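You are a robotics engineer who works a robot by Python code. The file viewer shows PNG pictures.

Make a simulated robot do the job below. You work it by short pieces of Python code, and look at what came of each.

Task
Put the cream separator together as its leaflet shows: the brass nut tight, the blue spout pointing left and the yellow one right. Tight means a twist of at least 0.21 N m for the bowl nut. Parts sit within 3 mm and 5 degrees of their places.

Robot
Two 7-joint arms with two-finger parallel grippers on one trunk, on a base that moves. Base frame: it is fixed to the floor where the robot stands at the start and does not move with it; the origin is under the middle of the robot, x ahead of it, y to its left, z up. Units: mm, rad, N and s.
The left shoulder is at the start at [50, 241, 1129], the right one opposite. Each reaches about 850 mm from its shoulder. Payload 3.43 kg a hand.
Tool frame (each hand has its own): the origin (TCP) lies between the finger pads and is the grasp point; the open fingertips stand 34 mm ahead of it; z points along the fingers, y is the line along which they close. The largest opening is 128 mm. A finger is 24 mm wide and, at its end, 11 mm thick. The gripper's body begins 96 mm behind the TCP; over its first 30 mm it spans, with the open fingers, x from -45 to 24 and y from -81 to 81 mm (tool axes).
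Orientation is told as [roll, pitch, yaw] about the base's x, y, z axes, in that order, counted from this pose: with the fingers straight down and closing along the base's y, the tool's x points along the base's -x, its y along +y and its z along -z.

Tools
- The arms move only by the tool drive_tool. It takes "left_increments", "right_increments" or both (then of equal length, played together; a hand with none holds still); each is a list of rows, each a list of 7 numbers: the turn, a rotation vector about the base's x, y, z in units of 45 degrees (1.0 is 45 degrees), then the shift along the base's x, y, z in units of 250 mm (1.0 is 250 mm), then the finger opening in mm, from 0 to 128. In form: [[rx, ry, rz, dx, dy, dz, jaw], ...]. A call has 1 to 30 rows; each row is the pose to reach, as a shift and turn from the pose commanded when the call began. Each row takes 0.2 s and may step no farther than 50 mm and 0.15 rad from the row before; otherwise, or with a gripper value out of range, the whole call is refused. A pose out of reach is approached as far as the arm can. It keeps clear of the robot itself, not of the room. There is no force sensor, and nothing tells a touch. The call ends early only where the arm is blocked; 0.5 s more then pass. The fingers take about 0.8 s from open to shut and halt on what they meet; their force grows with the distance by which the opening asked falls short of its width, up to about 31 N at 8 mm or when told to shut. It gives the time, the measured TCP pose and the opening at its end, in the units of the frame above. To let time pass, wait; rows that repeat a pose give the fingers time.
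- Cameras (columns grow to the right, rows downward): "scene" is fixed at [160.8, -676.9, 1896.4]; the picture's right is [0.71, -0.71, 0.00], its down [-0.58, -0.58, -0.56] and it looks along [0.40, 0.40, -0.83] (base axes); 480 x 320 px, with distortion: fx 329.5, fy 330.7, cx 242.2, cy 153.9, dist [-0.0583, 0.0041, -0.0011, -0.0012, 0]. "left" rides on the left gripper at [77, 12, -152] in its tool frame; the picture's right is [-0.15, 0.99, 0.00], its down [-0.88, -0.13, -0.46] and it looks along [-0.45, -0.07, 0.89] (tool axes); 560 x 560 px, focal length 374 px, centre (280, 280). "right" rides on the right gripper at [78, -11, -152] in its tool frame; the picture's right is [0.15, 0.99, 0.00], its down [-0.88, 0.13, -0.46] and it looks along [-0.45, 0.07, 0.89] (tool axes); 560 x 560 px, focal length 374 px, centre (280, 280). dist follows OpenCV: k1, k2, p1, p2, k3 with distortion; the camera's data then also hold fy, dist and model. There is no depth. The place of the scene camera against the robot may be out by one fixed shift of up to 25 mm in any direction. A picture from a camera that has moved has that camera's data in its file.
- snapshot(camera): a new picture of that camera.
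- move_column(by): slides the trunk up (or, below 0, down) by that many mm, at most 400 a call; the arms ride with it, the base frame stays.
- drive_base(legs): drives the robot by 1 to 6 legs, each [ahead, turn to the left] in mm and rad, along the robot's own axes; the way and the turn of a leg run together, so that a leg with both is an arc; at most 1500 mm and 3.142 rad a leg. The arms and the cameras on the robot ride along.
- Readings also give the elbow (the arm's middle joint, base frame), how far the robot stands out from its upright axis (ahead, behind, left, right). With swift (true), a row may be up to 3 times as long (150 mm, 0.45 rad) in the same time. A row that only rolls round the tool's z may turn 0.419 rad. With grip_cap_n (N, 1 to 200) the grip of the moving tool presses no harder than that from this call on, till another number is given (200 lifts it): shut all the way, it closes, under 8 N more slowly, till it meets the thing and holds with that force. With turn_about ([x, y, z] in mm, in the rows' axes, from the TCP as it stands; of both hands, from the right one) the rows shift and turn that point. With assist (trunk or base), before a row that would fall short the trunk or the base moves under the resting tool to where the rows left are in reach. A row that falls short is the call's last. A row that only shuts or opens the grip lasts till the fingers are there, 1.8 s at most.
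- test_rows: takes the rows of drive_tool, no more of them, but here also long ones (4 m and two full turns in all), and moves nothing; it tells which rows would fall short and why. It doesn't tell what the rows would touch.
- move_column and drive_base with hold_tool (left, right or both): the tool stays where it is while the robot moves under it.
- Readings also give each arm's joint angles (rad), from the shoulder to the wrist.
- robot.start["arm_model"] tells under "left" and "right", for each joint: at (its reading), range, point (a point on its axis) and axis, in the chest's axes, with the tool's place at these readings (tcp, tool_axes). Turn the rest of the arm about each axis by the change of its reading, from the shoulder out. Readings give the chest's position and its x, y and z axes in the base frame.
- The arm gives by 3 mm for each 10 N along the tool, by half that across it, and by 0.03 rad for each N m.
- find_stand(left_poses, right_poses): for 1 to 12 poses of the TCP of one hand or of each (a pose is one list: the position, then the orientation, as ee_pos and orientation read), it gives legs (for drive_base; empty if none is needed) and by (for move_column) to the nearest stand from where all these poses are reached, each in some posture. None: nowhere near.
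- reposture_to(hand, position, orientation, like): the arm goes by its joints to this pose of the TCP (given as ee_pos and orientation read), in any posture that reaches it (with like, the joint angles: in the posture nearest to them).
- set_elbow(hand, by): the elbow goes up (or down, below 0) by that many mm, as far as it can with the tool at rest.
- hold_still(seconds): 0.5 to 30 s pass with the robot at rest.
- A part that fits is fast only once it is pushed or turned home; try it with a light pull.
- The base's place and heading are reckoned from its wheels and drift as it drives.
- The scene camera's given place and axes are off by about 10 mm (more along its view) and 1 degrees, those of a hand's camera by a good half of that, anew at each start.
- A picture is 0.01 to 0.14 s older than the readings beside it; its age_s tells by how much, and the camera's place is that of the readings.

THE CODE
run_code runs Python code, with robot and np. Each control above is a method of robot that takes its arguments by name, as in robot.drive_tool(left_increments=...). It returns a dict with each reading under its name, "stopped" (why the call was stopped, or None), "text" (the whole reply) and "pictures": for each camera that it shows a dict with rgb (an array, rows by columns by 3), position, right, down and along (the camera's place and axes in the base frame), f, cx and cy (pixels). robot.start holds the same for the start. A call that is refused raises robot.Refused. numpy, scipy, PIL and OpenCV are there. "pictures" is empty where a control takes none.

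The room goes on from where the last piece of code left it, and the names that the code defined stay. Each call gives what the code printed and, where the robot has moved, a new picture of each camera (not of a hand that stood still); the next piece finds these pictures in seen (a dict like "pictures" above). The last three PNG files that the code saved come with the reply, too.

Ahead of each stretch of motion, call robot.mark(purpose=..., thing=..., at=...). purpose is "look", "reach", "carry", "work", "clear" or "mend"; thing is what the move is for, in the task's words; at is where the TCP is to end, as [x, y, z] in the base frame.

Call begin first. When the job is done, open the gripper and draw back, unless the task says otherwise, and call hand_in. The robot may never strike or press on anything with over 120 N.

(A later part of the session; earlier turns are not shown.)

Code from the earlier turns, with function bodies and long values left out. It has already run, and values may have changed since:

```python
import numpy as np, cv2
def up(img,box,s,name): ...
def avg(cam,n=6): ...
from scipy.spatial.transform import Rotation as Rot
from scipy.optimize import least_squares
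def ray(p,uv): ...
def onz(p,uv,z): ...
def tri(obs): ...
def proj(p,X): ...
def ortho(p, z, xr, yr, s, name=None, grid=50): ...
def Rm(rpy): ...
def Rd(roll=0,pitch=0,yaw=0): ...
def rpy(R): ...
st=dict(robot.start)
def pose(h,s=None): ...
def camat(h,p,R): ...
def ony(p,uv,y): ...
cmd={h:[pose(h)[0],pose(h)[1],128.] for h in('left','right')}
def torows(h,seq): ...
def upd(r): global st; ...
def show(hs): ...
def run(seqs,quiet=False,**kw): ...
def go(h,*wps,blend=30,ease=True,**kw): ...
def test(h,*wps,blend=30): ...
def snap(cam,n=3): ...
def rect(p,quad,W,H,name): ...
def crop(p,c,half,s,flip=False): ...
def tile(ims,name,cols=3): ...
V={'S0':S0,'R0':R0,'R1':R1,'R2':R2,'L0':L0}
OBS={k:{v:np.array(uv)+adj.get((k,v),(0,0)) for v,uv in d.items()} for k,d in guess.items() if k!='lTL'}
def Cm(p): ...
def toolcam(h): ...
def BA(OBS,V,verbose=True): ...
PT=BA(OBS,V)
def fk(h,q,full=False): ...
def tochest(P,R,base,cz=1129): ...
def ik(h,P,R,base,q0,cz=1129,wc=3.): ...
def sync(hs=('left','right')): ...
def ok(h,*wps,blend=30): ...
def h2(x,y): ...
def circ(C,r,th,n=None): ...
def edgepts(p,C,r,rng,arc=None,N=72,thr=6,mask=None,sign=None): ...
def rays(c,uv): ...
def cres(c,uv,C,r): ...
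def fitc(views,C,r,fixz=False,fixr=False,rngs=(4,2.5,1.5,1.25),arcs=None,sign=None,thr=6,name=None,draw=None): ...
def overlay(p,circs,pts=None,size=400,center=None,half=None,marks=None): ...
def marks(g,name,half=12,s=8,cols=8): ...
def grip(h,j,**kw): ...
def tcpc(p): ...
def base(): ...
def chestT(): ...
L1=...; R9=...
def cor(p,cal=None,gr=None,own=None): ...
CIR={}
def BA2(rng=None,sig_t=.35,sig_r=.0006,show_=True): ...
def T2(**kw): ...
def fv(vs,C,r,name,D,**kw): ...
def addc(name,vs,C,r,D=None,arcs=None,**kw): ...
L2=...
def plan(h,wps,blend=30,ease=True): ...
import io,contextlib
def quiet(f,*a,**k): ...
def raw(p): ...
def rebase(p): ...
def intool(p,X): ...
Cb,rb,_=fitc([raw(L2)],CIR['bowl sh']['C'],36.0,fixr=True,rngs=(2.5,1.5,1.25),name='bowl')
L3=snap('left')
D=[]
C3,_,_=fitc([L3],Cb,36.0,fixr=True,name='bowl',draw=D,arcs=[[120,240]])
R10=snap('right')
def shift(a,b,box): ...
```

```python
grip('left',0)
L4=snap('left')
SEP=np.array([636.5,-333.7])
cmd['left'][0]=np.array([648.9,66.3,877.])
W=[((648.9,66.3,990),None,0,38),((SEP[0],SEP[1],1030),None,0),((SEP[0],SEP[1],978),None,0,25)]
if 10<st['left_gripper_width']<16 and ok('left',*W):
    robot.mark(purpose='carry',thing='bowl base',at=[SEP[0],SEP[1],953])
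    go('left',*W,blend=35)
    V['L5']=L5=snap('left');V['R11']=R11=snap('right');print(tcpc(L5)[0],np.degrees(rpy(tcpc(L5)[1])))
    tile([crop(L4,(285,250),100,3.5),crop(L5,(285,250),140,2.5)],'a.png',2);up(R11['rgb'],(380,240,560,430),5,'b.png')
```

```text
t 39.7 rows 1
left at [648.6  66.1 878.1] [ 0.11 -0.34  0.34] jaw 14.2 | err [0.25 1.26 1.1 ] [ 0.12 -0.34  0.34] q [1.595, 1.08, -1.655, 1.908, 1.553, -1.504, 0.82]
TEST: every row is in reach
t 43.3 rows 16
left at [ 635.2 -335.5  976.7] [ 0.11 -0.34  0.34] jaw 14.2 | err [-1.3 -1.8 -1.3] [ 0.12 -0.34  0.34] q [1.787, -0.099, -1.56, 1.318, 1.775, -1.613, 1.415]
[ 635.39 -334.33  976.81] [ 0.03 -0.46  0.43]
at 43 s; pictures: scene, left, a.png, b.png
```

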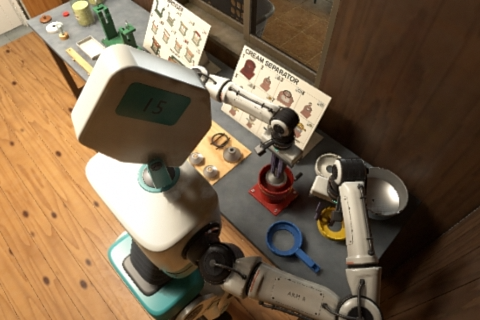

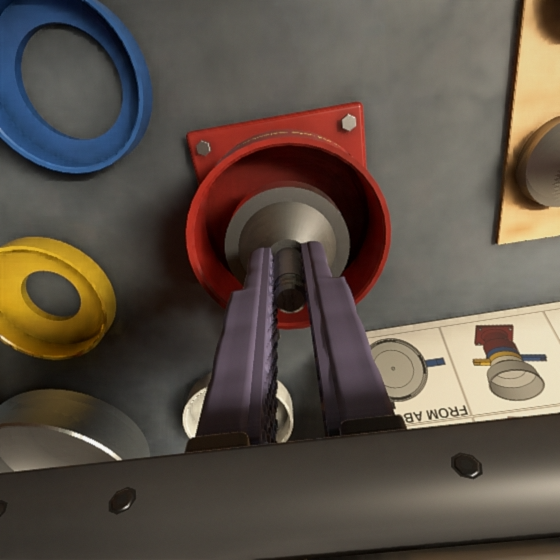

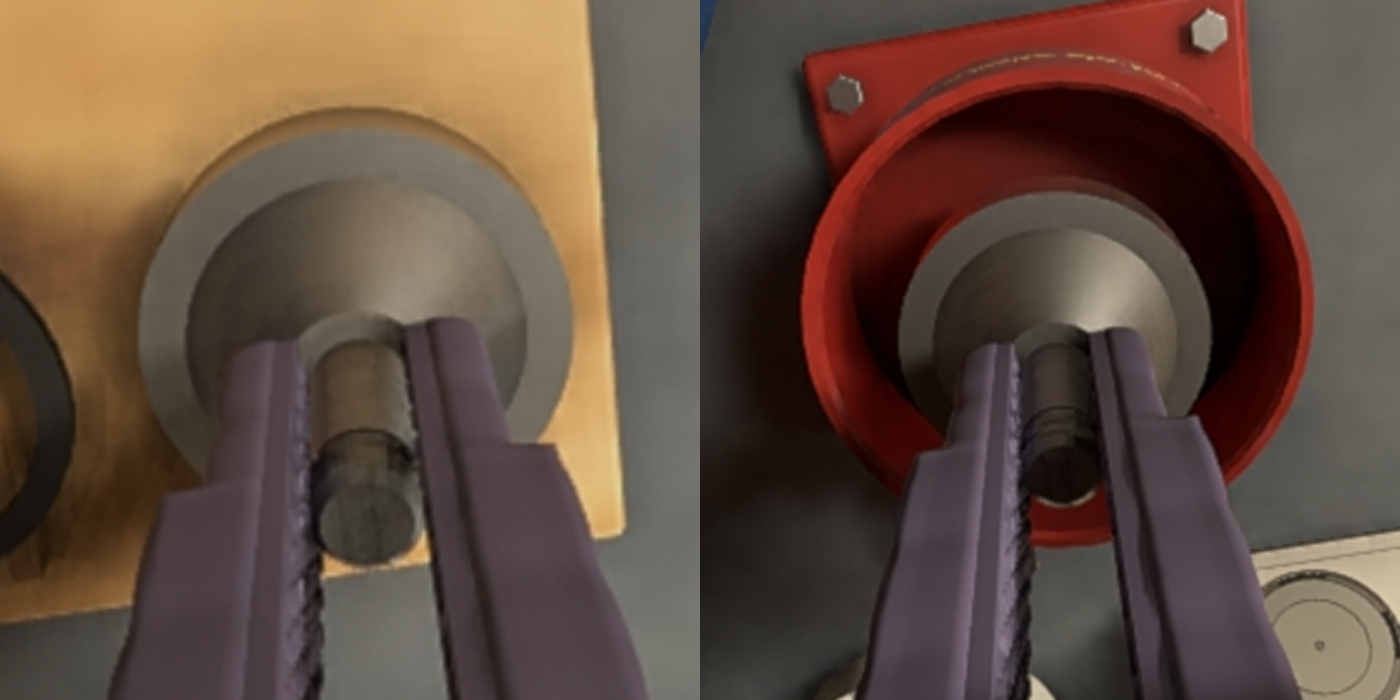

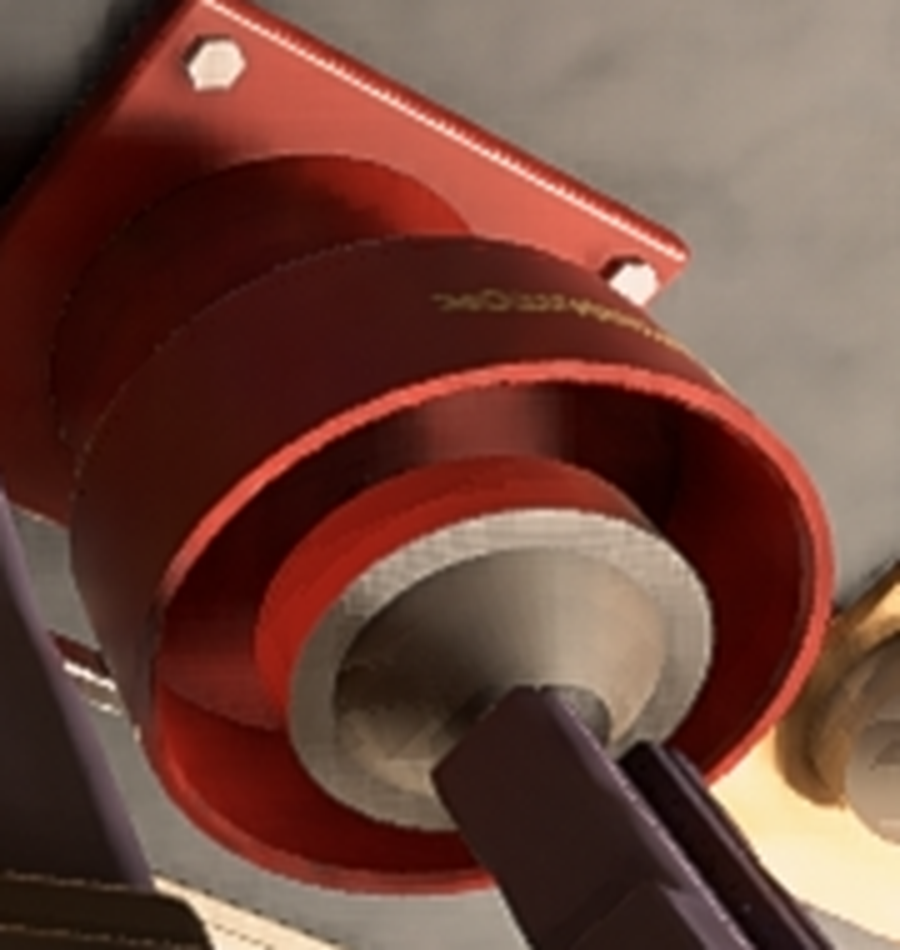

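```python
def fingermask(p,jaw=None):
    # mask of the camera's own fingers and body
    h=p['hand'];c=cor(toolcam(h));jaw=p.get('jaw',st[h+'_gripper_width']) if jaw is None else jaw;m=np.zeros((560,560),np.uint8)
    for s in(-1,1):
        for z0,z1,t0,t1 in((34.5,5,12,14),(6,-96,19,26)):
            pts=np.array([[x,s*(jaw/2+t),z] for x in(-13,13) for z,tt in((z0,t0),(z1,t1)) for t in(0,tt)])
            cv2.fillConvexPoly(m,cv2.convexHull(proj(c,pts).astype(np.int32)),1)
    cv2.fillConvexPoly(m,np.array([[0,378],[560,436],[560,560],[0,560]] if h=='right' else [[0,468],[560,410],[560,560],[0,560]]),1)
    return cv2.dilate(m,np.ones((5,5),np.uint8))
_snap=snap
def snap(cam,n=3):
    p=_snap(cam,n)
    if cam!='scene': p['jaw']=st[cam+'_gripper_width'];p['mask']=fingermask(p)
    return p
L5['mask']=fingermask(L5);R11['mask']=fingermask(R11)
AX=np.array([636.5,-333.7,912.8]);RIN=56.85
def anchor(p,C=None,r=None,sign=1,D=None,arc=None,rngs=(3,2,1.25)):
    """shift view p so that a known circle sits at its place"""
    C=AX if C is None else np.array(C,float);r=r or RIN
    q=raw(p);Cf,_,_=fitc([q],C,r,fixz=True,fixr=True,sign=sign,rngs=rngs,draw=D,arcs=[arc],name=' anchor')
    q['own']=np.r_[C-Cf,0,0,0];return q
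D=[]
a=anchor(L5,D=D);b=anchor(R11,D=D)
Cs,rs,_=fitc([a,b],(636,-334,922),36,draw=D,name='shoulder',rngs=(3,2,1.25))
Cc,rc,_=fitc([a,b],Cs,28.25,draw=D,name='cone',rngs=(2,1.25))
_=fitc([a],Cs,36,fixr=True,name='shoulder L only',rngs=(2,1.25))
_=fitc([a],AX,RIN,fixr=True,sign=1,name='rim L only',rngs=(2,1.25))
_=fitc([a],AX,61,fixz=True,name='rim out L only',rngs=(2,1.25),draw=D)
tile(D,'a.png',4)
```

```text
anchor C [ 635.58 -332.33  912.8 ] r 56.85 n [48] inl 35 mad 0.29
 anchor C [ 635.09 -332.99  912.8 ] r 56.85 n [46] inl 31 mad 0.33
shoulder C [ 636.2  -335.76  922.18] r 36.21 n [42, 61] inl 83 mad 0.29
cone C [ 635.99 -335.73  922.09] r 28.27 n [39, 61] inl 82 mad 0.30
shoulder L only C [ 635.75 -335.73  921.95] r 36.00 n [42] inl 40 mad 0.07
rim L only C [ 636.54 -333.74  913.26] r 56.85 n [48] inl 35 mad 0.22
rim out L only C [ 636.76 -334.9   912.8 ] r 60.92 n [53] inl 52 mad 0.10
at 43 s; pictures: a.png
```

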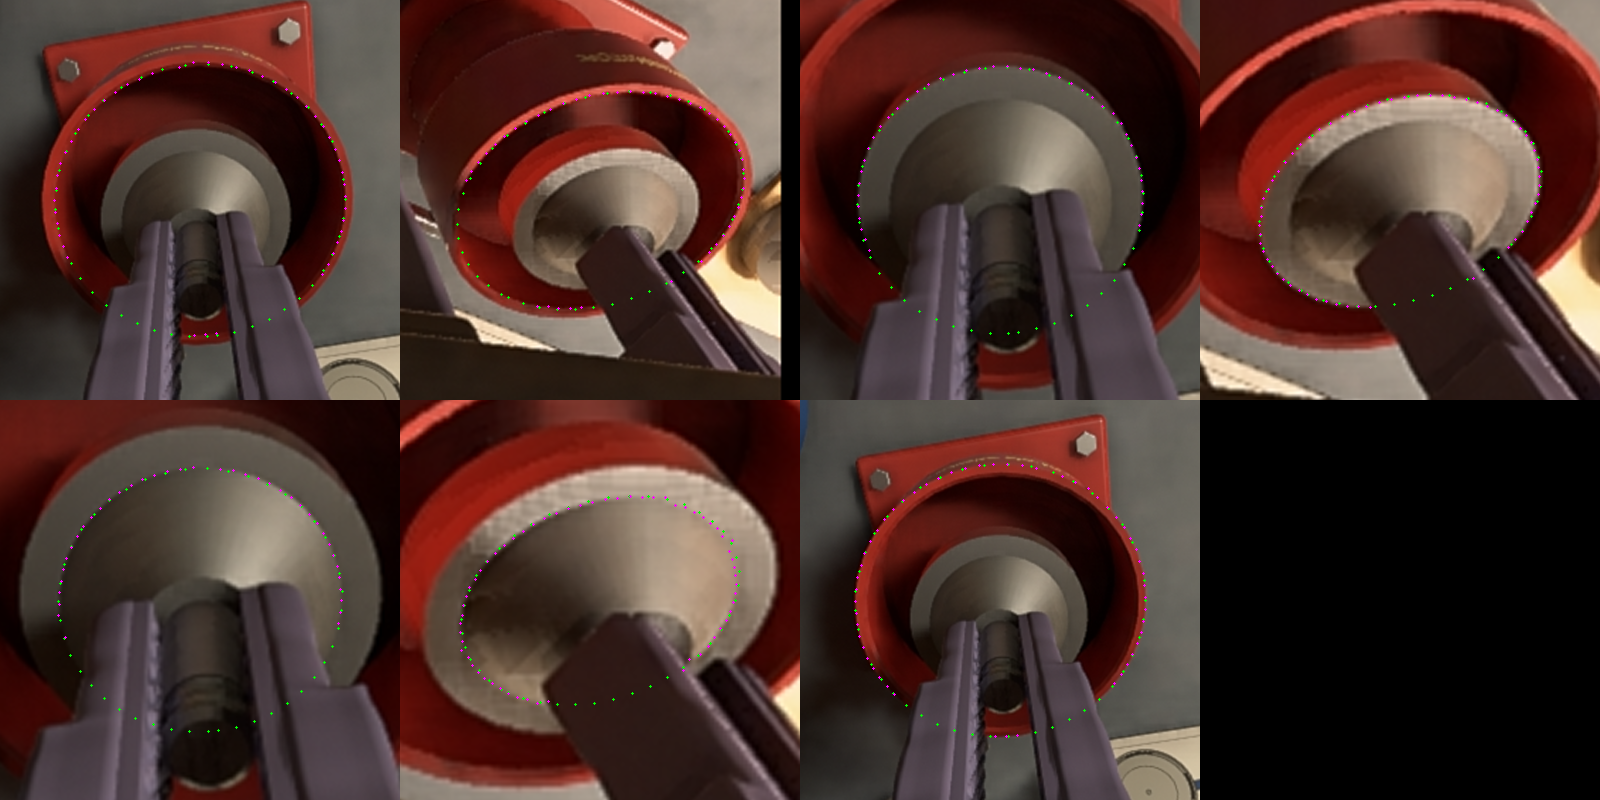

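```python
ROUT=60.9
D=[]
a=anchor(L5,r=ROUT,sign=None,D=D,rngs=(2.5,1.5,1.0));b=anchor(R11,r=ROUT,sign=-1,D=D,rngs=(2,1.5,1.0))
Cs,rs,_=fitc([a,b],(636,-334.6,922),36,name='shoulder',rngs=(3,2,1.25))
Cc,rc,_=fitc([a,b],Cs,28.25,name='cone',rngs=(2,1.25))
_=fitc([a],Cs,36,fixr=True,name='shoulder L only',rngs=(2,1.25))
_=fitc([a],AX,ROUT,fixr=True,name='rim L only',rngs=(1.25,1))
tile([overlay(a,[(AX,ROUT),(AX,RIN)],size=800),overlay(b,[(AX,ROUT),(AX,RIN)],size=800)],'a.png',2)
D=[]
for v in('R1','R2','L1','R9'):
    q=anchor(V[v],r=ROUT,sign=None,rngs=(1.5,1.0));fitc([q],(636.5,-333.7,881.2),10.95,fixz=True,name='collar '+v,rngs=(1.5,1.25),draw=D)
    print('   peg',onz(cor(q),OBS['peg'][v],893))
```

```text
anchor C [ 635.83 -333.53  912.8 ] r 60.90 n [53] inl 53 mad 0.10
 anchor C [ 636.08 -333.24  912.8 ] r 60.90 n [28] inl 27 mad 0.10
shoulder C [ 635.92 -334.56  921.2 ] r 36.22 n [42, 62] inl 100 mad 0.11
cone C [ 635.79 -334.52  921.12] r 28.24 n [39, 60] inl 94 mad 0.09
shoulder L only C [ 635.5  -334.53  921.95] r 36.00 n [42] inl 39 mad 0.07
rim L only C [ 636.49 -333.7   912.85] r 60.90 n [53] inl 53 mad 0.10
 anchor C [ 637.35 -334.85  912.8 ] r 60.90 n [59] inl 38 mad 0.40
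collar R1 C [ 636.28 -333.46  881.2 ] r 11.19 n [72] inl 62 mad 0.16
   peg [ 636.33 -333.75  893.  ]
 anchor C [ 638.38 -335.25  912.8 ] r 60.90 n [45] inl 26 mad 0.32
collar R2 C [ 635.32 -332.57  881.2 ] r 10.65 n [67] inl 45 mad 0.24
   peg [ 635.77 -332.63  893.  ]
 anchor C [ 637.76 -334.13  912.8 ] r 60.90 n [61] inl 38 mad 0.32
collar L1 C [ 636.46 -332.5   881.2 ] r 11.30 n [60] inl 55 mad 0.14
   peg [ 635.88 -332.99  893.  ]
 anchor C [ 636.38 -333.13  912.8 ] r 60.90 n [72] inl 69 mad 0.13
collar R9 C [ 636.34 -333.96  881.2 ] r 11.00 n [64] inl 56 mad 0.13
   peg [ 635.11 -334.58  893.  ]
at 43 s; pictures: a.png
```

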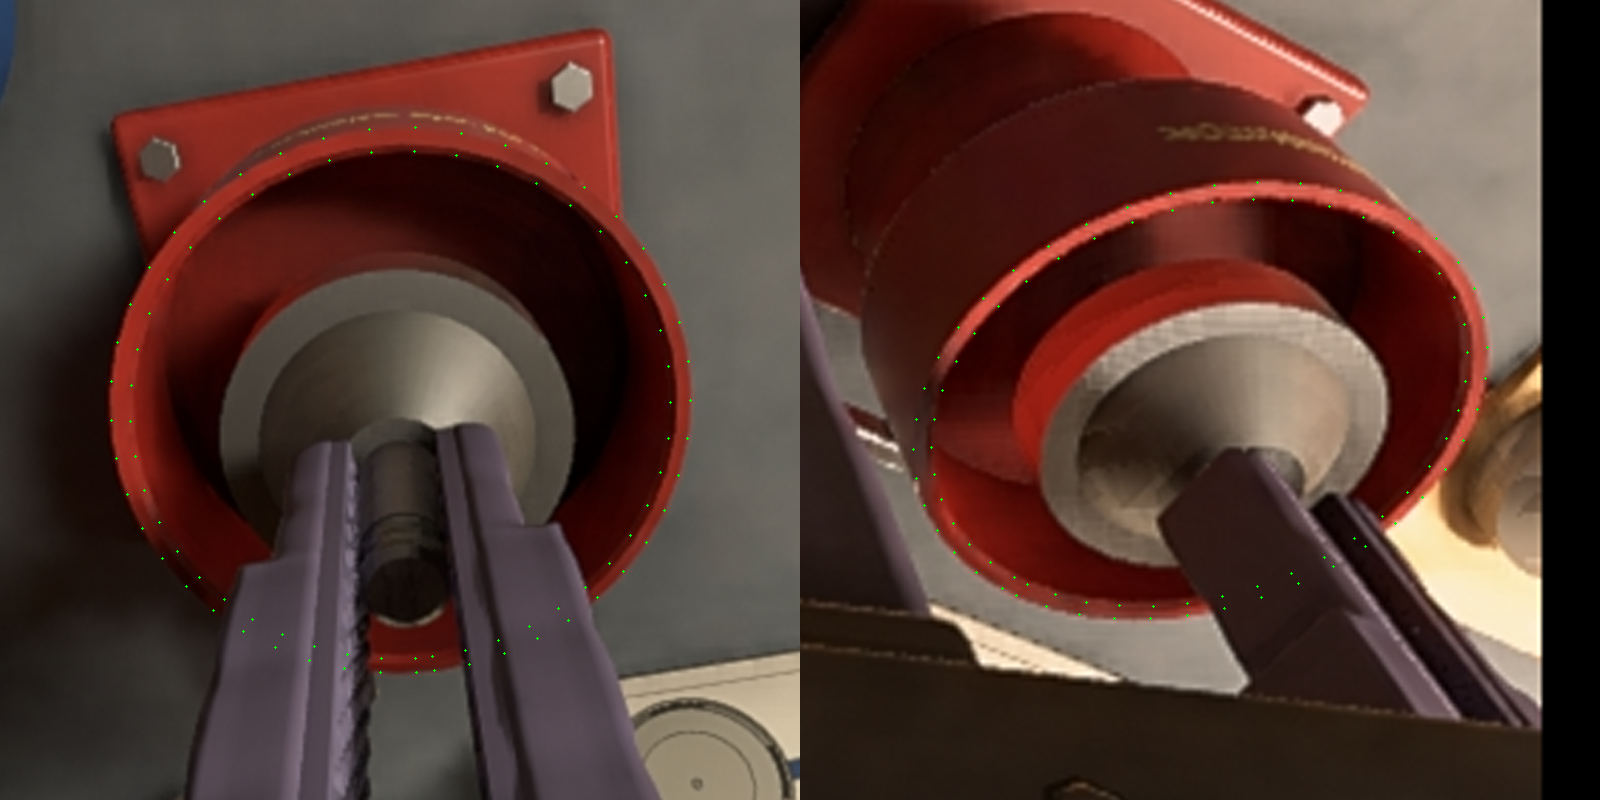

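```python
def rel(h,d,R=None,j=None,v=None): return (cmd[h][0]+np.array(d,float),R,j,v)
go('left',rel('left',(.7,.85,-5),v=6),rel('left',(.7,.85,-15.5),v=5),blend=0)
def both(n=3):
    l=snap('left',n);r=snap('right',n);return l,r
def anch2(l,r,D=None):
    return quiet(anchor,l,r=ROUT,sign=None,D=D,rngs=(3,1.5,1.0)),quiet(anchor,r,r=ROUT,sign=-1,D=D,rngs=(2,1.5,1.0))
L6,R12=both();a,b=anch2(L6,R12);D=[]
print(tcpc(L6)[0],a['own'][:3],b['own'][:3])
Cs,rs,_=fitc([a,b],(636.5,-333.7,906),36.1,name='shoulder',rngs=(4,2,1.25),draw=D)
tile(D+[crop(L6,(287,250),110,400/220),crop(R12,(470,340),90,400/180)],'a.png',4)
```

```text
t 44.4 rows 4
left at [ 634.6 -333.2  964.8] [ 0.11 -0.34  0.34] jaw 14.2 | err [-2.6  -0.35  2.3 ] [ 0.12 -0.34  0.34] q [1.763, -0.093, -1.576, 1.335, 1.756, -1.593, 1.421]
[ 635.79 -333.99  964.61] [ 0.6  0.7 -0. ] [ 0.36 -0.61 -0.  ]
shoulder C [ 636.39 -333.4   907.47] r 36.27 n [42, 62] inl 94 mad 0.19
at 44 s; pictures: scene, left, a.png
```

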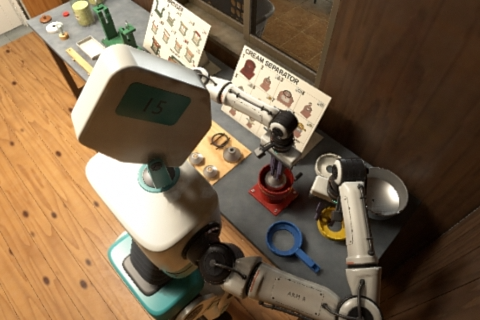

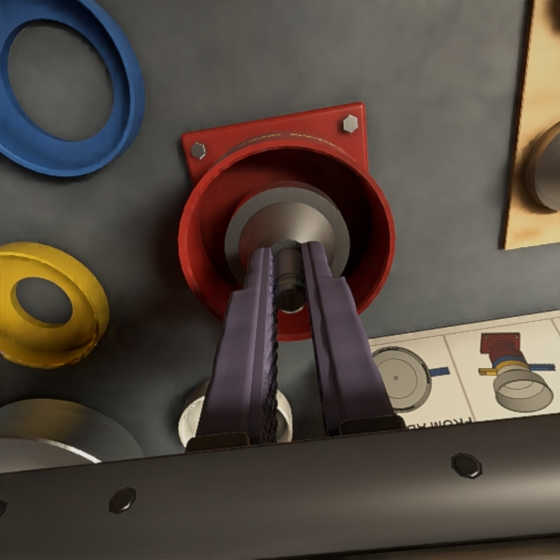

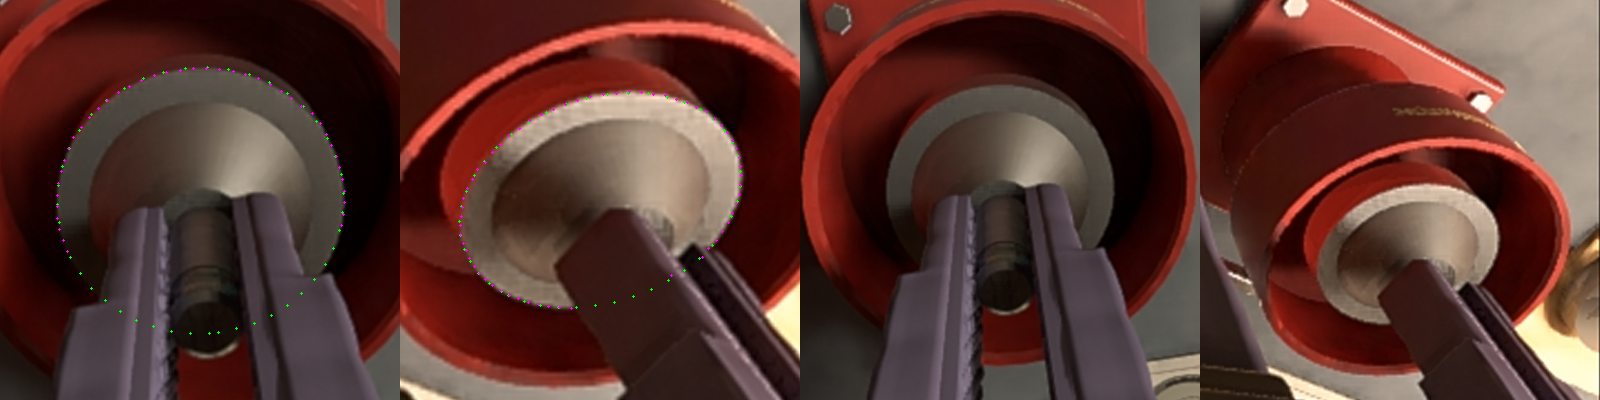

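```python
def bowlz(z0,D=None):
    l,r=both();a,b=anch2(l,r)
    print(' tcp',tcpc(l)[0],np.degrees(rpy(tcpc(l)[1])),'own',a['own'][:3],b['own'][:3])
    Cs,rs,_=fitc([a,b],(636.5,-333.7,z0),36.2,name='shoulder',rngs=(5,3,2,1.25),draw=D)
    Cl,_,_=quiet(fitc,[raw(l)],Cs-a['own'][:3],36.0,fixr=True,rngs=(2,1.25));print(' in tool',intool(l,Cl))
    return l,r,Cs
print(intool(L5,quiet(fitc,[raw(L5)],(635,-334.5,922),36.0,fixr=True,rngs=(2,1.25))[0]))
go('left',rel('left',(0,0,-4),v=4))
D=[];L7,R13,Cs=bowlz(905,D);tile(D,'a.png',2)
```

```text
[ 0.99 -0.05 54.85]
t 44.9 rows 1
left at [ 635.4 -334.   959.2] [ 0.11 -0.34  0.34] jaw 14.2 | err [-1.8  -1.15  0.7 ] [ 0.12 -0.34  0.34] q [1.756, -0.093, -1.581, 1.337, 1.749, -1.587, 1.422]
 tcp [ 634.85 -333.21  959.52] [-0.05 -0.37  0.32] own [ 1.68  0.18 -0.  ] [-0.93 -2.3  -0.  ]
shoulder C [ 636.37 -333.16  903.41] r 36.28 n [42, 63] inl 101 mad 0.19
 in tool [ 1.02 -0.05 54.85]
at 45 s; pictures: scene, left, a.png
```

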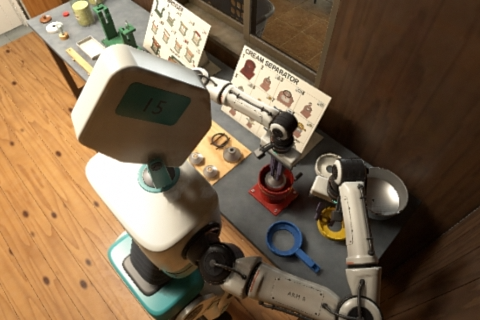

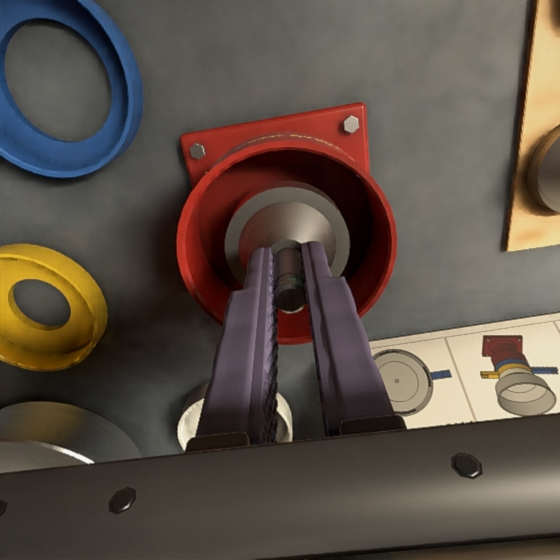

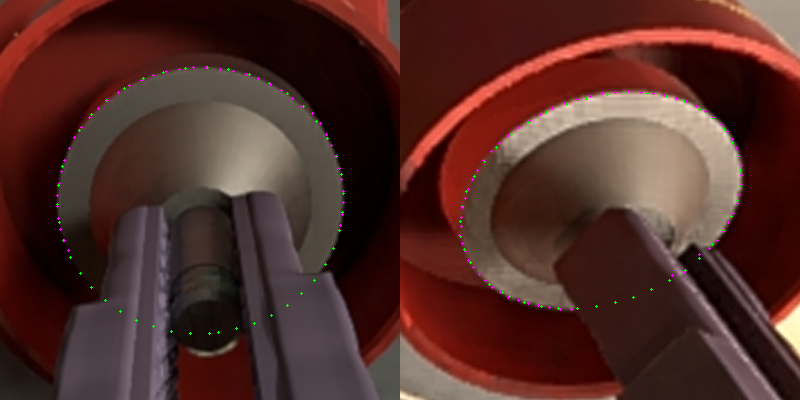

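```python
go('left',rel('left',(0,-.3,-8),v=4))
D=[];L8,R14,Cs=bowlz(899,D);tile(D,'a.png',2)
```

```text
t 45.8 rows 4
left at [ 636.1 -334.   955.8] [ 0.   -0.34  0.34] jaw 14.2 | err [-1.1  -0.85  5.3 ] [ 0.   -0.34  0.34] q [1.761, -0.093, -1.602, 1.335, 1.759, -1.567, 1.419]
 tcp [ 634.97 -333.84  954.83] [-0.04 -0.46  0.26] own [ 1.95  0.69 -0.  ] [-0.97 -1.25 -0.  ]
shoulder C [ 636.89 -333.26  898.4 ] r 36.30 n [42, 63] inl 101 mad 0.15
 in tool [ 1.05 -0.03 54.79]
at 46 s; pictures: scene, left, a.png
```

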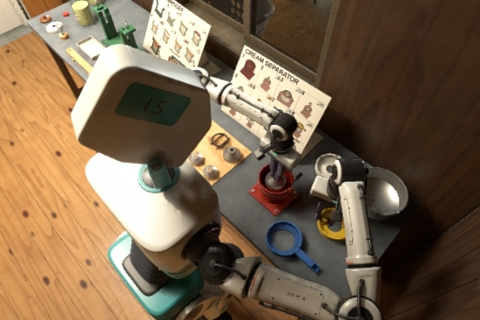

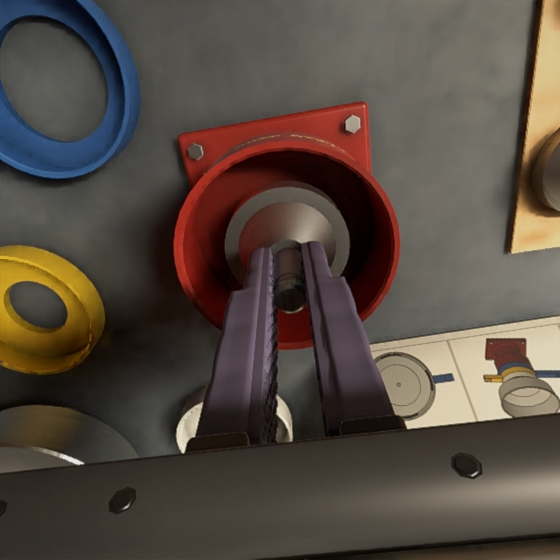

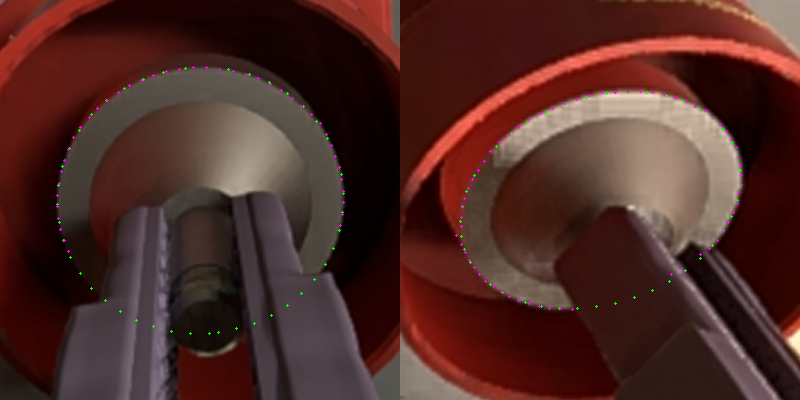

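```python
robot.mark(purpose='clear',thing='bowl base',at=[636,-334,1020])
go('left',rel('left',(0,0,2.5),j=34),quiet=True)
RG=np.array([650.4,-18.6,818.])
W=[((637,-333,1025),None,None,35),((RG[0],RG[1]-20,1000),Rd(0,0,30),84),((RG[0],RG[1],900),Rd(0,0,30),84,35)]
if ok('left',*W):
    robot.mark(purpose='reach',thing='rubber ring',at=[RG[0],RG[1],848])
    go('left',*W,blend=45)
    V['L9']=L9=snap('left');R15=snap('right');print(tcpc(L9)[0],np.degrees(rpy(tcpc(L9)[1])))
    up(L9['rgb'],(130,100,430,400),4,'a.png');up(R15['rgb'],(380,240,560,430),5,'b.png')
```

```text
TEST: every row is in reach
t 49.7 rows 14
left at [648.8 -19.4 898.7] [ 0.17 -0.23 30.02] jaw 83.9 | err [-1.6 -0.8 -1.3] [ 0.26 -0.11  0.02] q [1.688, 0.857, -1.691, 1.918, 1.627, -1.518, 1.567]
[648.63 -19.34 900.67] [ 0.08 -0.29 30.05]
at 50 s; pictures: scene, left, a.png, b.png
```

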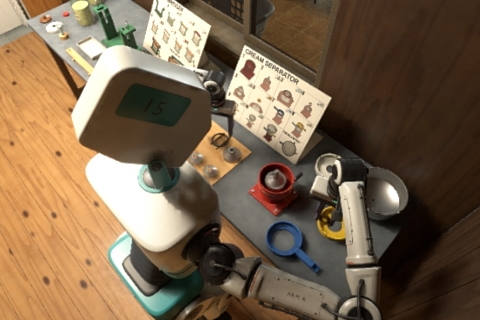

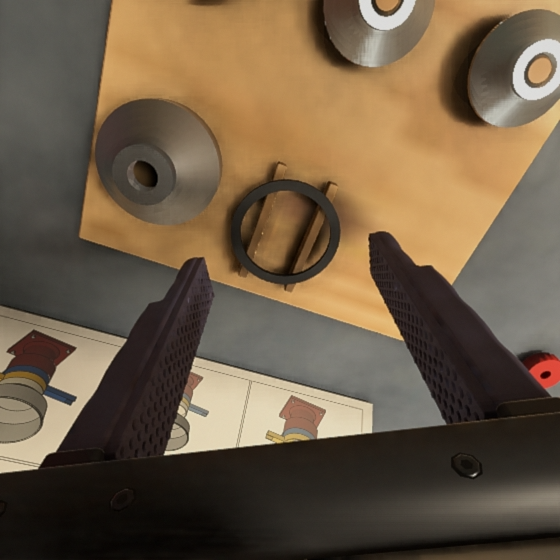

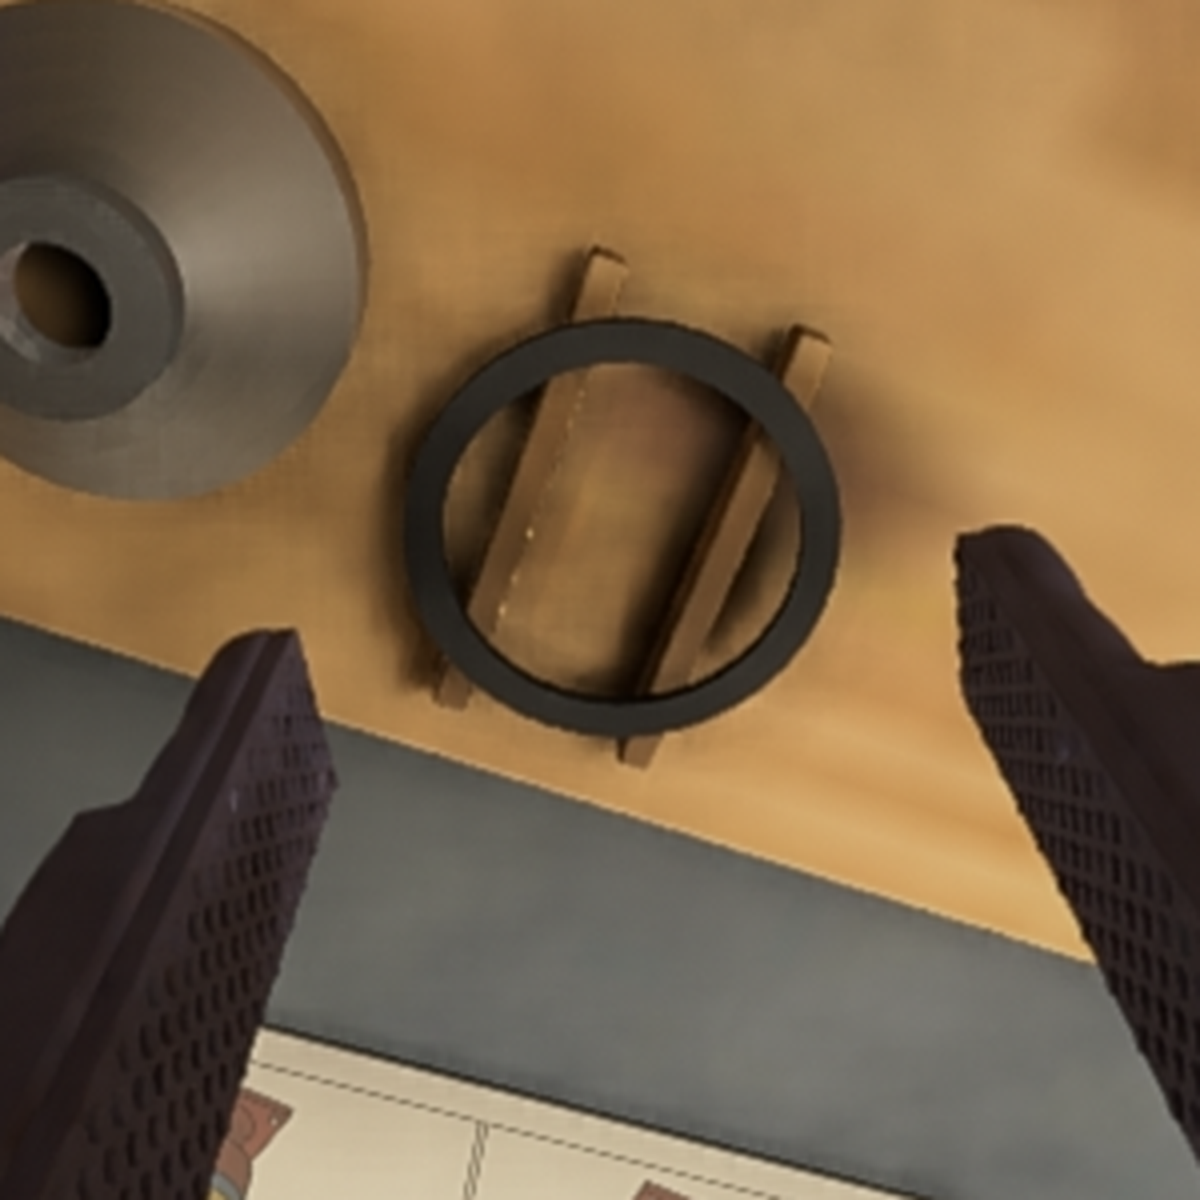

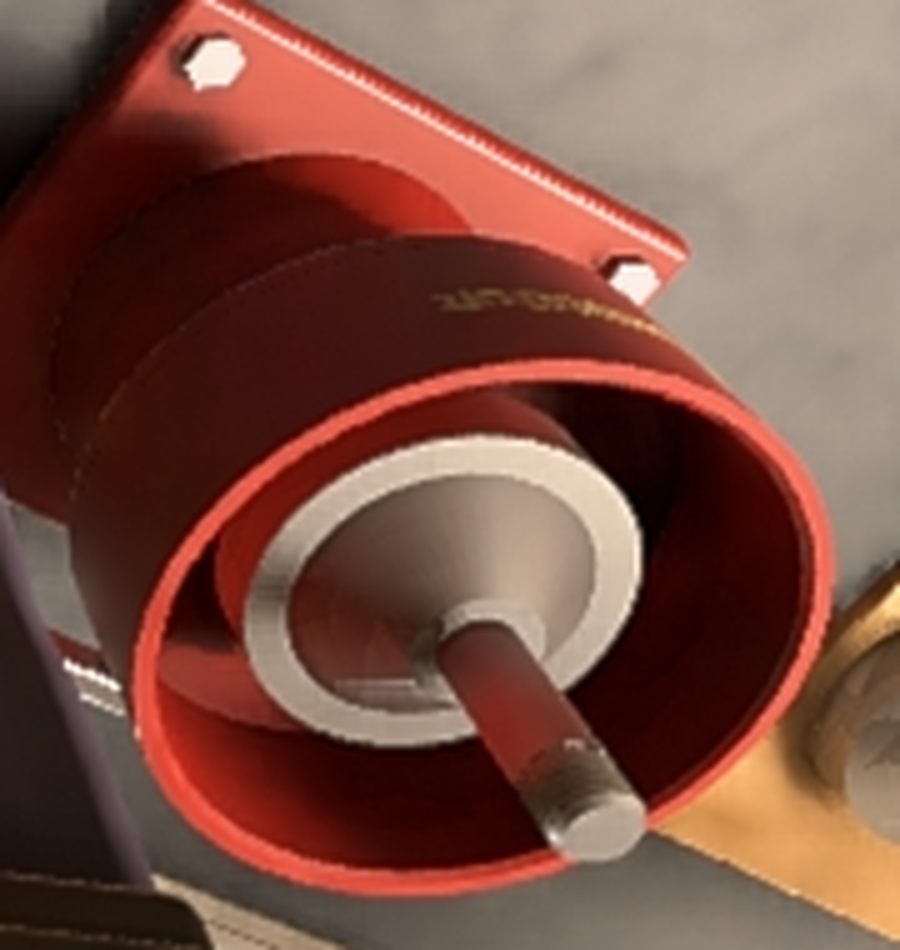

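```python
V['L3']=L3;L3['mask']=fingermask(L3,40.2)
for k in('hood neck','hood sk','hood hole','d3 hub'): CIR[k]['views']['L9']=None
L9['own']=np.zeros(6)
OBS['bFR']['L9']=np.array([79.5,237.5])
def arcs_for(p,C,near,w=75):
    o=cor(p)['position'];a=np.degrees(np.arctan2(o[1]-C[1],o[0]-C[0]))+(0 if near else 180);return [a-w,a+w]
vs=['R1','R2','R8','L0','L1','L2','L9']
for rg in(3,2): quiet(BA2,rng=rg,sig_t=1.0,sig_r=.002)
Cr=np.array([650.3,-19,817.5])
E={}
for nm,r,sg,near in(('ob',35.7,1,True),('ot',35.7,1,False),('it',28.5,-1,True),('ib',28.5,-1,False)):
    E[nm]=[edgepts(V[v],Cr,r,2,arcs_for(V[v],Cr,near),sign=sg,mask=V[v].get('mask')) for v in vs]
def f(x):
    res=[]
    for nm,r,z in(('ob',x[4],x[3]),('ot',x[4],x[2]),('it',x[5],x[2]),('ib',x[5],x[3])):
        res+=[cres(cor(V[v]),e,np.array([x[0],x[1],z]),r) for v,e in zip(vs,E[nm]) if len(e)]
    return np.concatenate(res)
s=least_squares(f,[650.3,-19,819,816,35.5,28.7],loss='cauchy',f_scale=.3);print('x y ztop zbot ro ri',s.x,np.median(abs(s.fun)));RGm=s.x
BA2(rng=1.25,sig_t=1.0,sig_r=.002)
print(L9['own'],PT['bFR'],PT['bNR'])
b=anchor(R15,r=ROUT,sign=-1,rngs=(2,1.5,1.0));D=[]
fitc([b],(636.5,-333.7,898.4),36.2,fixr=True,draw=D)
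for z in(957,959,961): print(z,onz(cor(b),(380+604/5-.4,240+830/5-.4),z))
```

```text
x y ztop zbot ro ri [650.   -19.19 818.91 815.59  35.12  28.95] 0.09947608739882782
scene [-4.2   2.22 -1.28] [ 0.18 -0.83 -0.96] sd [8.08 8.6  5.23] [0.39 0.37 0.24]
left [-5.89 -6.45  4.06] [0.35 0.18 0.14] sd [0.47 0.54 1.49] [0.13 0.11 0.1 ]
right [ 1.6  -1.31  2.5 ] [ 0.2  -0.43 -0.2 ] sd [0.44 0.51 1.5 ] [0.11 0.1  0.09]
A [0.07 2.54] -0.07
B [0.02 8.18] 0.85
fw [-0.23  0.82 -0.16] ['right:0.2', 'left:0.3'] own {'L0': [0.1, -0.3, -0.1], 'L1': [-0.9, -1.3, -0.5], 'L2': [-0.1, 0.8, 0.4], 'L9': [0.7, 0.3, -0.2], 'R0': [0.2, 0.3, -0.0], 'R1': [0.4, 0.2, -0.3], 'R2': [-0.7, -0.2, -0.5], 'R3': [0.0, 0.1, -0.0], 'R4': [-0.0, -0.1, 0.0], 'R8': [0.0, 0.0, 1.0], 'R9': [0.2, 0.2, 0.2], 'S0': [-0.0, 0.0, -0.0]}
red in [ 636.13 -333.81  912.86] r 56.78 sdz 1.5 R1:0.3 R2:0.2 L1:0.3 R9:0.6
collar [ 636.38 -334.19  881.24] r 10.86 sdz 1.5 R1:0.3 R2:0.4 L1:0.5 R9:0.4
bowl sh [648.2   65.81 822.21] r 36.02 sdz 1.6 R1:0.1 R8:0.1 L0:0.2 L1:0.1 L2:0.1
bowl cone [648.34  66.01 822.48] r 28.22 sdz 1.6 R1:0.2 R8:0.2 L0:0.2 L1:0.1 L2:0.2
hood neck [ 637.43 -105.06  847.31] r 15.49 sdz 1.6 R1:0.2 R2:0.1 L1:0.2 L0:0.1 L2:0.3 L9:0.1
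d1 hub [ 521.76 -106.67  834.01] r 13.12 sdz 1.6 R1:0.1 R8:0.3 L0:0.3
d2 hub [520.05 -21.67 834.25] r 13.03 sdz 1.6 R1:0.1 R8:0.2 L0:0.4 L2:0.2
d3 hub [518.36  63.41 834.28] r 13.15 sdz 1.6 R8:0.1 L0:0.2 L2:0.1 L9:0.1
d1 rim [ 521.92 -106.87  818.95] r 27.52 sdz 1.6 R1:0.3 R8:0.2 L0:0.2 L1:0.2
hood sk [ 637.57 -105.12  819.03] r 35.95 sdz 1.6 R1:0.2 R2:0.2 L0:0.2 L1:0.2 L2:0.2 L9:0.2
hood hole [ 637.47 -105.07  847.62] r 7.78 sdz 1.6 R1:0.2 R2:0.2 L1:0.5 L2:0.4 L9:0.3
blue hole [ 528.51 -481.95  807.38] r 38.75 sdz 1.7 R9:0.2 R1:0.2 L1:0.1
yel hole [ 698.36 -570.21  808.58] r 27.63 sdz 2.0 R1:0.1 R2:0.1 L1:0.1
white hole [ 870.19 -418.56  809.63] r 17.91 sdz 2.3 R1:0.2 R2:0.1 L1:0.1
[ 0.71  0.32 -0.16 -0.    0.    0.  ] [ 707.47 -147.15  805.11] [ 483.19 -151.74  804.01]
 anchor C [ 636.81 -331.84  912.8 ] r 60.90 n [39] inl 22 mad 0.36
 C [ 636.56 -335.91  900.43] r 36.20 n [68] inl 67 mad 0.09
957 [ 636.75 -334.27  957.  ]
959 [ 635.73 -336.64  959.  ]
961 [ 634.7 -339.   961. ]
at 50 s; pictures: none, as the robot has not moved
```

```python
def tcpo(p):
    h=p['hand'];c=cor(p);k=cor(toolcam(h));R=Cm(c)@Cm(k).T;return c['position']-R@k['position'],R
Rref=quiet(anchor,R11,r=ROUT,sign=-1,rngs=(2,1.5,1.0))
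def ranch(r):
    s=shift(Rref,r,(400,235,520,312));q=dict(Rref);q['rgb']=r['rgb'];q['cx']=280+float(s[0]);q['cy']=280+float(s[1]);return q
b=ranch(R15);print(b['cx'],b['cy']);fitc([b],(636.5,-333.7,898.4),36.2,fixr=True);fitc([b],(636.5,-333.7,898.4),36.2,fixz=True)
for z in(957,959): print(z,onz(cor(b),(380+604/5-.4,240+830/5-.4),z))
Cr=np.array([649.65,-19.4,817.3])
Cr,_,_=fitc([L9],Cr,35.5,fixz=True,sign=1,rngs=(2,1.25))
d=np.array([Cr[0],Cr[1],847.5])-tcpo(L9)[0];print(d)
robot.mark(purpose='reach',thing='rubber ring',at=[Cr[0],Cr[1],847.5])
go('left',rel('left',d+[0,0,20],v=25),rel('left',d,v=14),blend=0)
L10=snap('left');print(tcpc(L10)[0])
C1,_,_=fitc([L10],Cr,35.5,fixr=True,sign=1,rngs=(3,2,1.25));print('in tool',intool(L10,C1))
up(L10['rgb'],(130,100,430,400),4,'a.png')
```

```text
279.8938906788826 279.7855318337679
 C [ 636.5  -333.88  898.62] r 36.20 n [68] inl 67 mad 0.08
 C [ 636.59 -333.67  898.4 ] r 36.23 n [68] inl 67 mad 0.08
957 [ 635.7  -334.29  957.  ]
959 [ 634.68 -336.65  959.  ]
 C [650.39 -19.3  817.3 ] r 35.65 n [63] inl 55 mad 0.13
[  1.11  -0.33 -52.99]
t 50.8 rows 4
left at [650.8 -20.  847. ] [ 0.23 -0.46 30.14] jaw 83.9 | err [-0.71 -1.07 -0.01] [ 0.43 -0.28  0.14] q [1.583, 0.845, -1.731, 1.901, 1.524, -1.429, 1.574]
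[650.95 -19.75 848.04]
 C [649.35 -19.32 818.85] r 35.50 n [57] inl 47 mad 0.15
in tool [ 1.35  1.14 29.19]
at 51 s; pictures: scene, left, a.png
```

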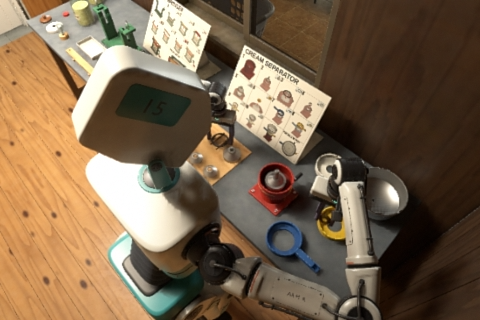

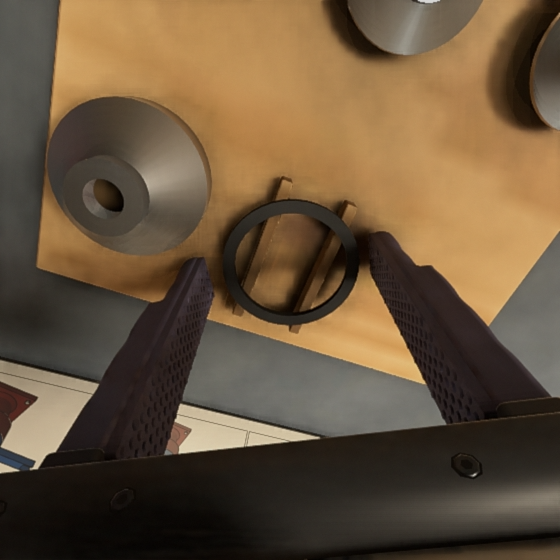

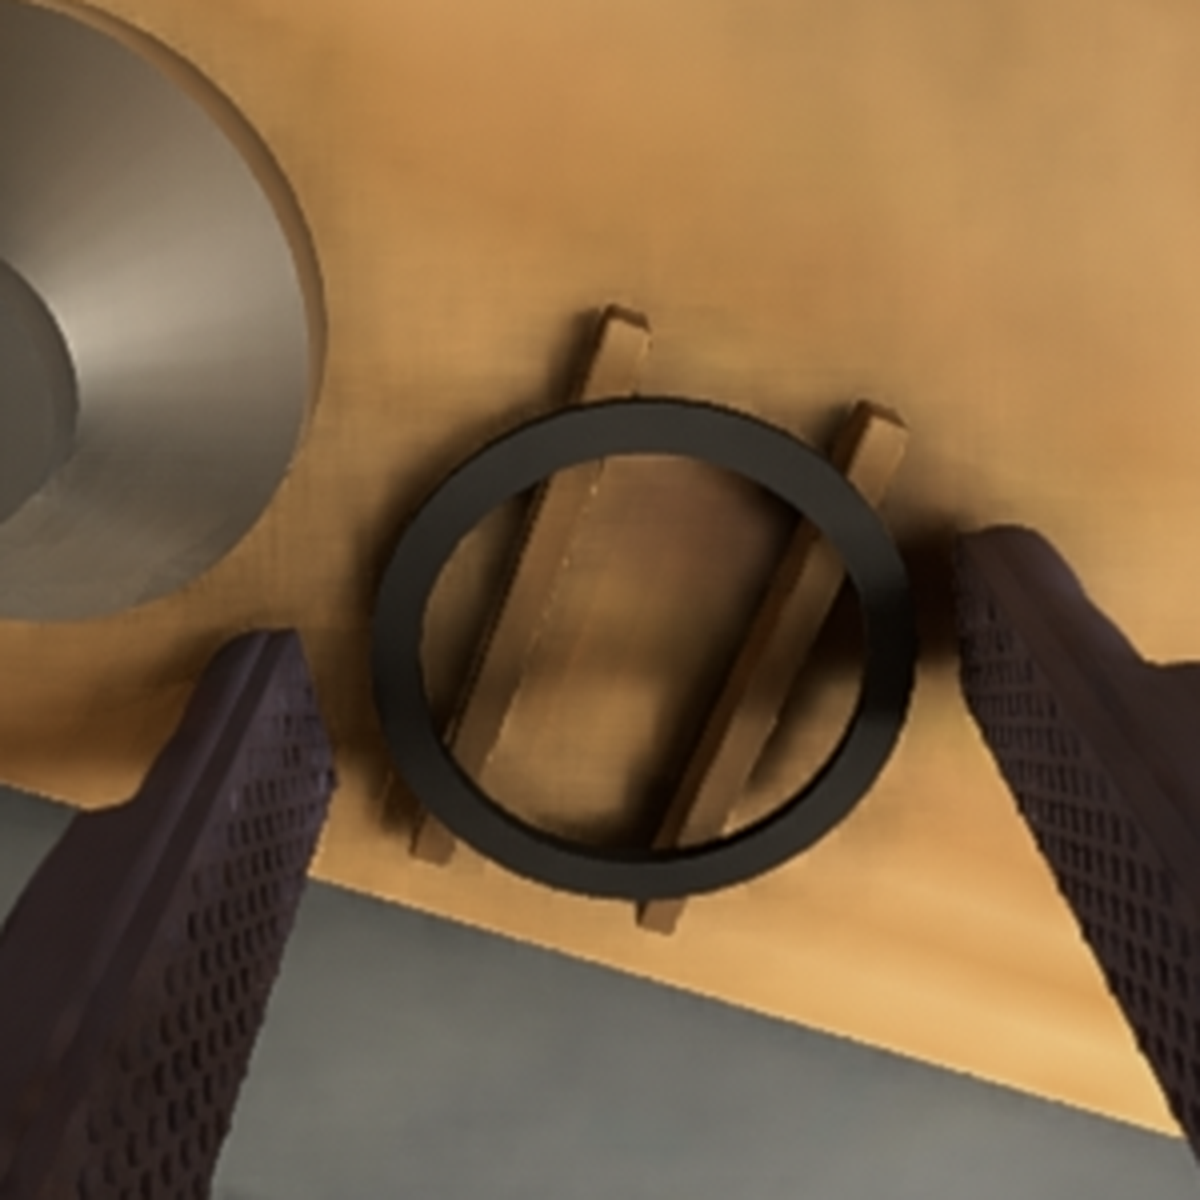

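```python
grip('left',0,grip_cap_n=14)
L11=snap('left')
C1,_,_=fitc([L11],Cr,35.5,fixr=True,sign=1,rngs=(4,2,1.25));t1=intool(L11,C1);print('in tool',t1)
RS=Rd(0.0,0.3,30)
off=cmd['left'][1]@np.array([t1[0],t1[1],0])
tgt=np.array([637.2,-333.15,0])+np.array([-1.0,0,0])-off*[1,1,0]
print(tgt)
W=[(cmd['left'][0]+[0,0,120],None,0,36),((tgt[0],tgt[1]+40,1030),None,0),((tgt[0],tgt[1],1030),None,0),((tgt[0],tgt[1],958),None,0,28)]
if 64<st['left_gripper_width']<73 and ok('left',*W):
    robot.mark(purpose='carry',thing='rubber ring',at=[tgt[0],tgt[1],933])
    go('left',*W,blend=35)
    L12,R16=both();print(tcpc(L12)[0],np.degrees(rpy(tcpc(L12)[1])))
    tile([crop(L11,(287,255),120,3),crop(L12,(287,255),120,3)],'a.png',2);up(R16['rgb'],(380,240,560,430),5,'b.png')
```

```text
t 52.3 rows 1
left at [650.9 -20.1 847. ] [ 0.23 -0.46 30.14] jaw 69.1 | err [-0.61 -1.17 -0.01] [ 0.43 -0.28  0.14] q [1.583, 0.845, -1.731, 1.899, 1.524, -1.429, 1.574]
 C [649.99 -20.81 819.52] r 35.50 n [46] inl 42 mad 0.19
in tool [ 1.58 -0.38 28.41]
[ 637.38 -332.03    0.  ]
TEST: every row is in reach
t 55.7 rows 15
left at [ 635.2 -332.7  960.5] [ 0.17 -0.29 30.19] jaw 69.1 | err [-2.18 -0.67  2.5 ] [ 0.29 -0.16  0.2 ] q [1.784, -0.096, -1.614, 1.326, 1.787, -1.567, 1.932]
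[ 635.44 -333.7   959.1 ] [ 0.11 -0.38 30.18]
at 56 s; pictures: scene, left, a.png, b.png
```

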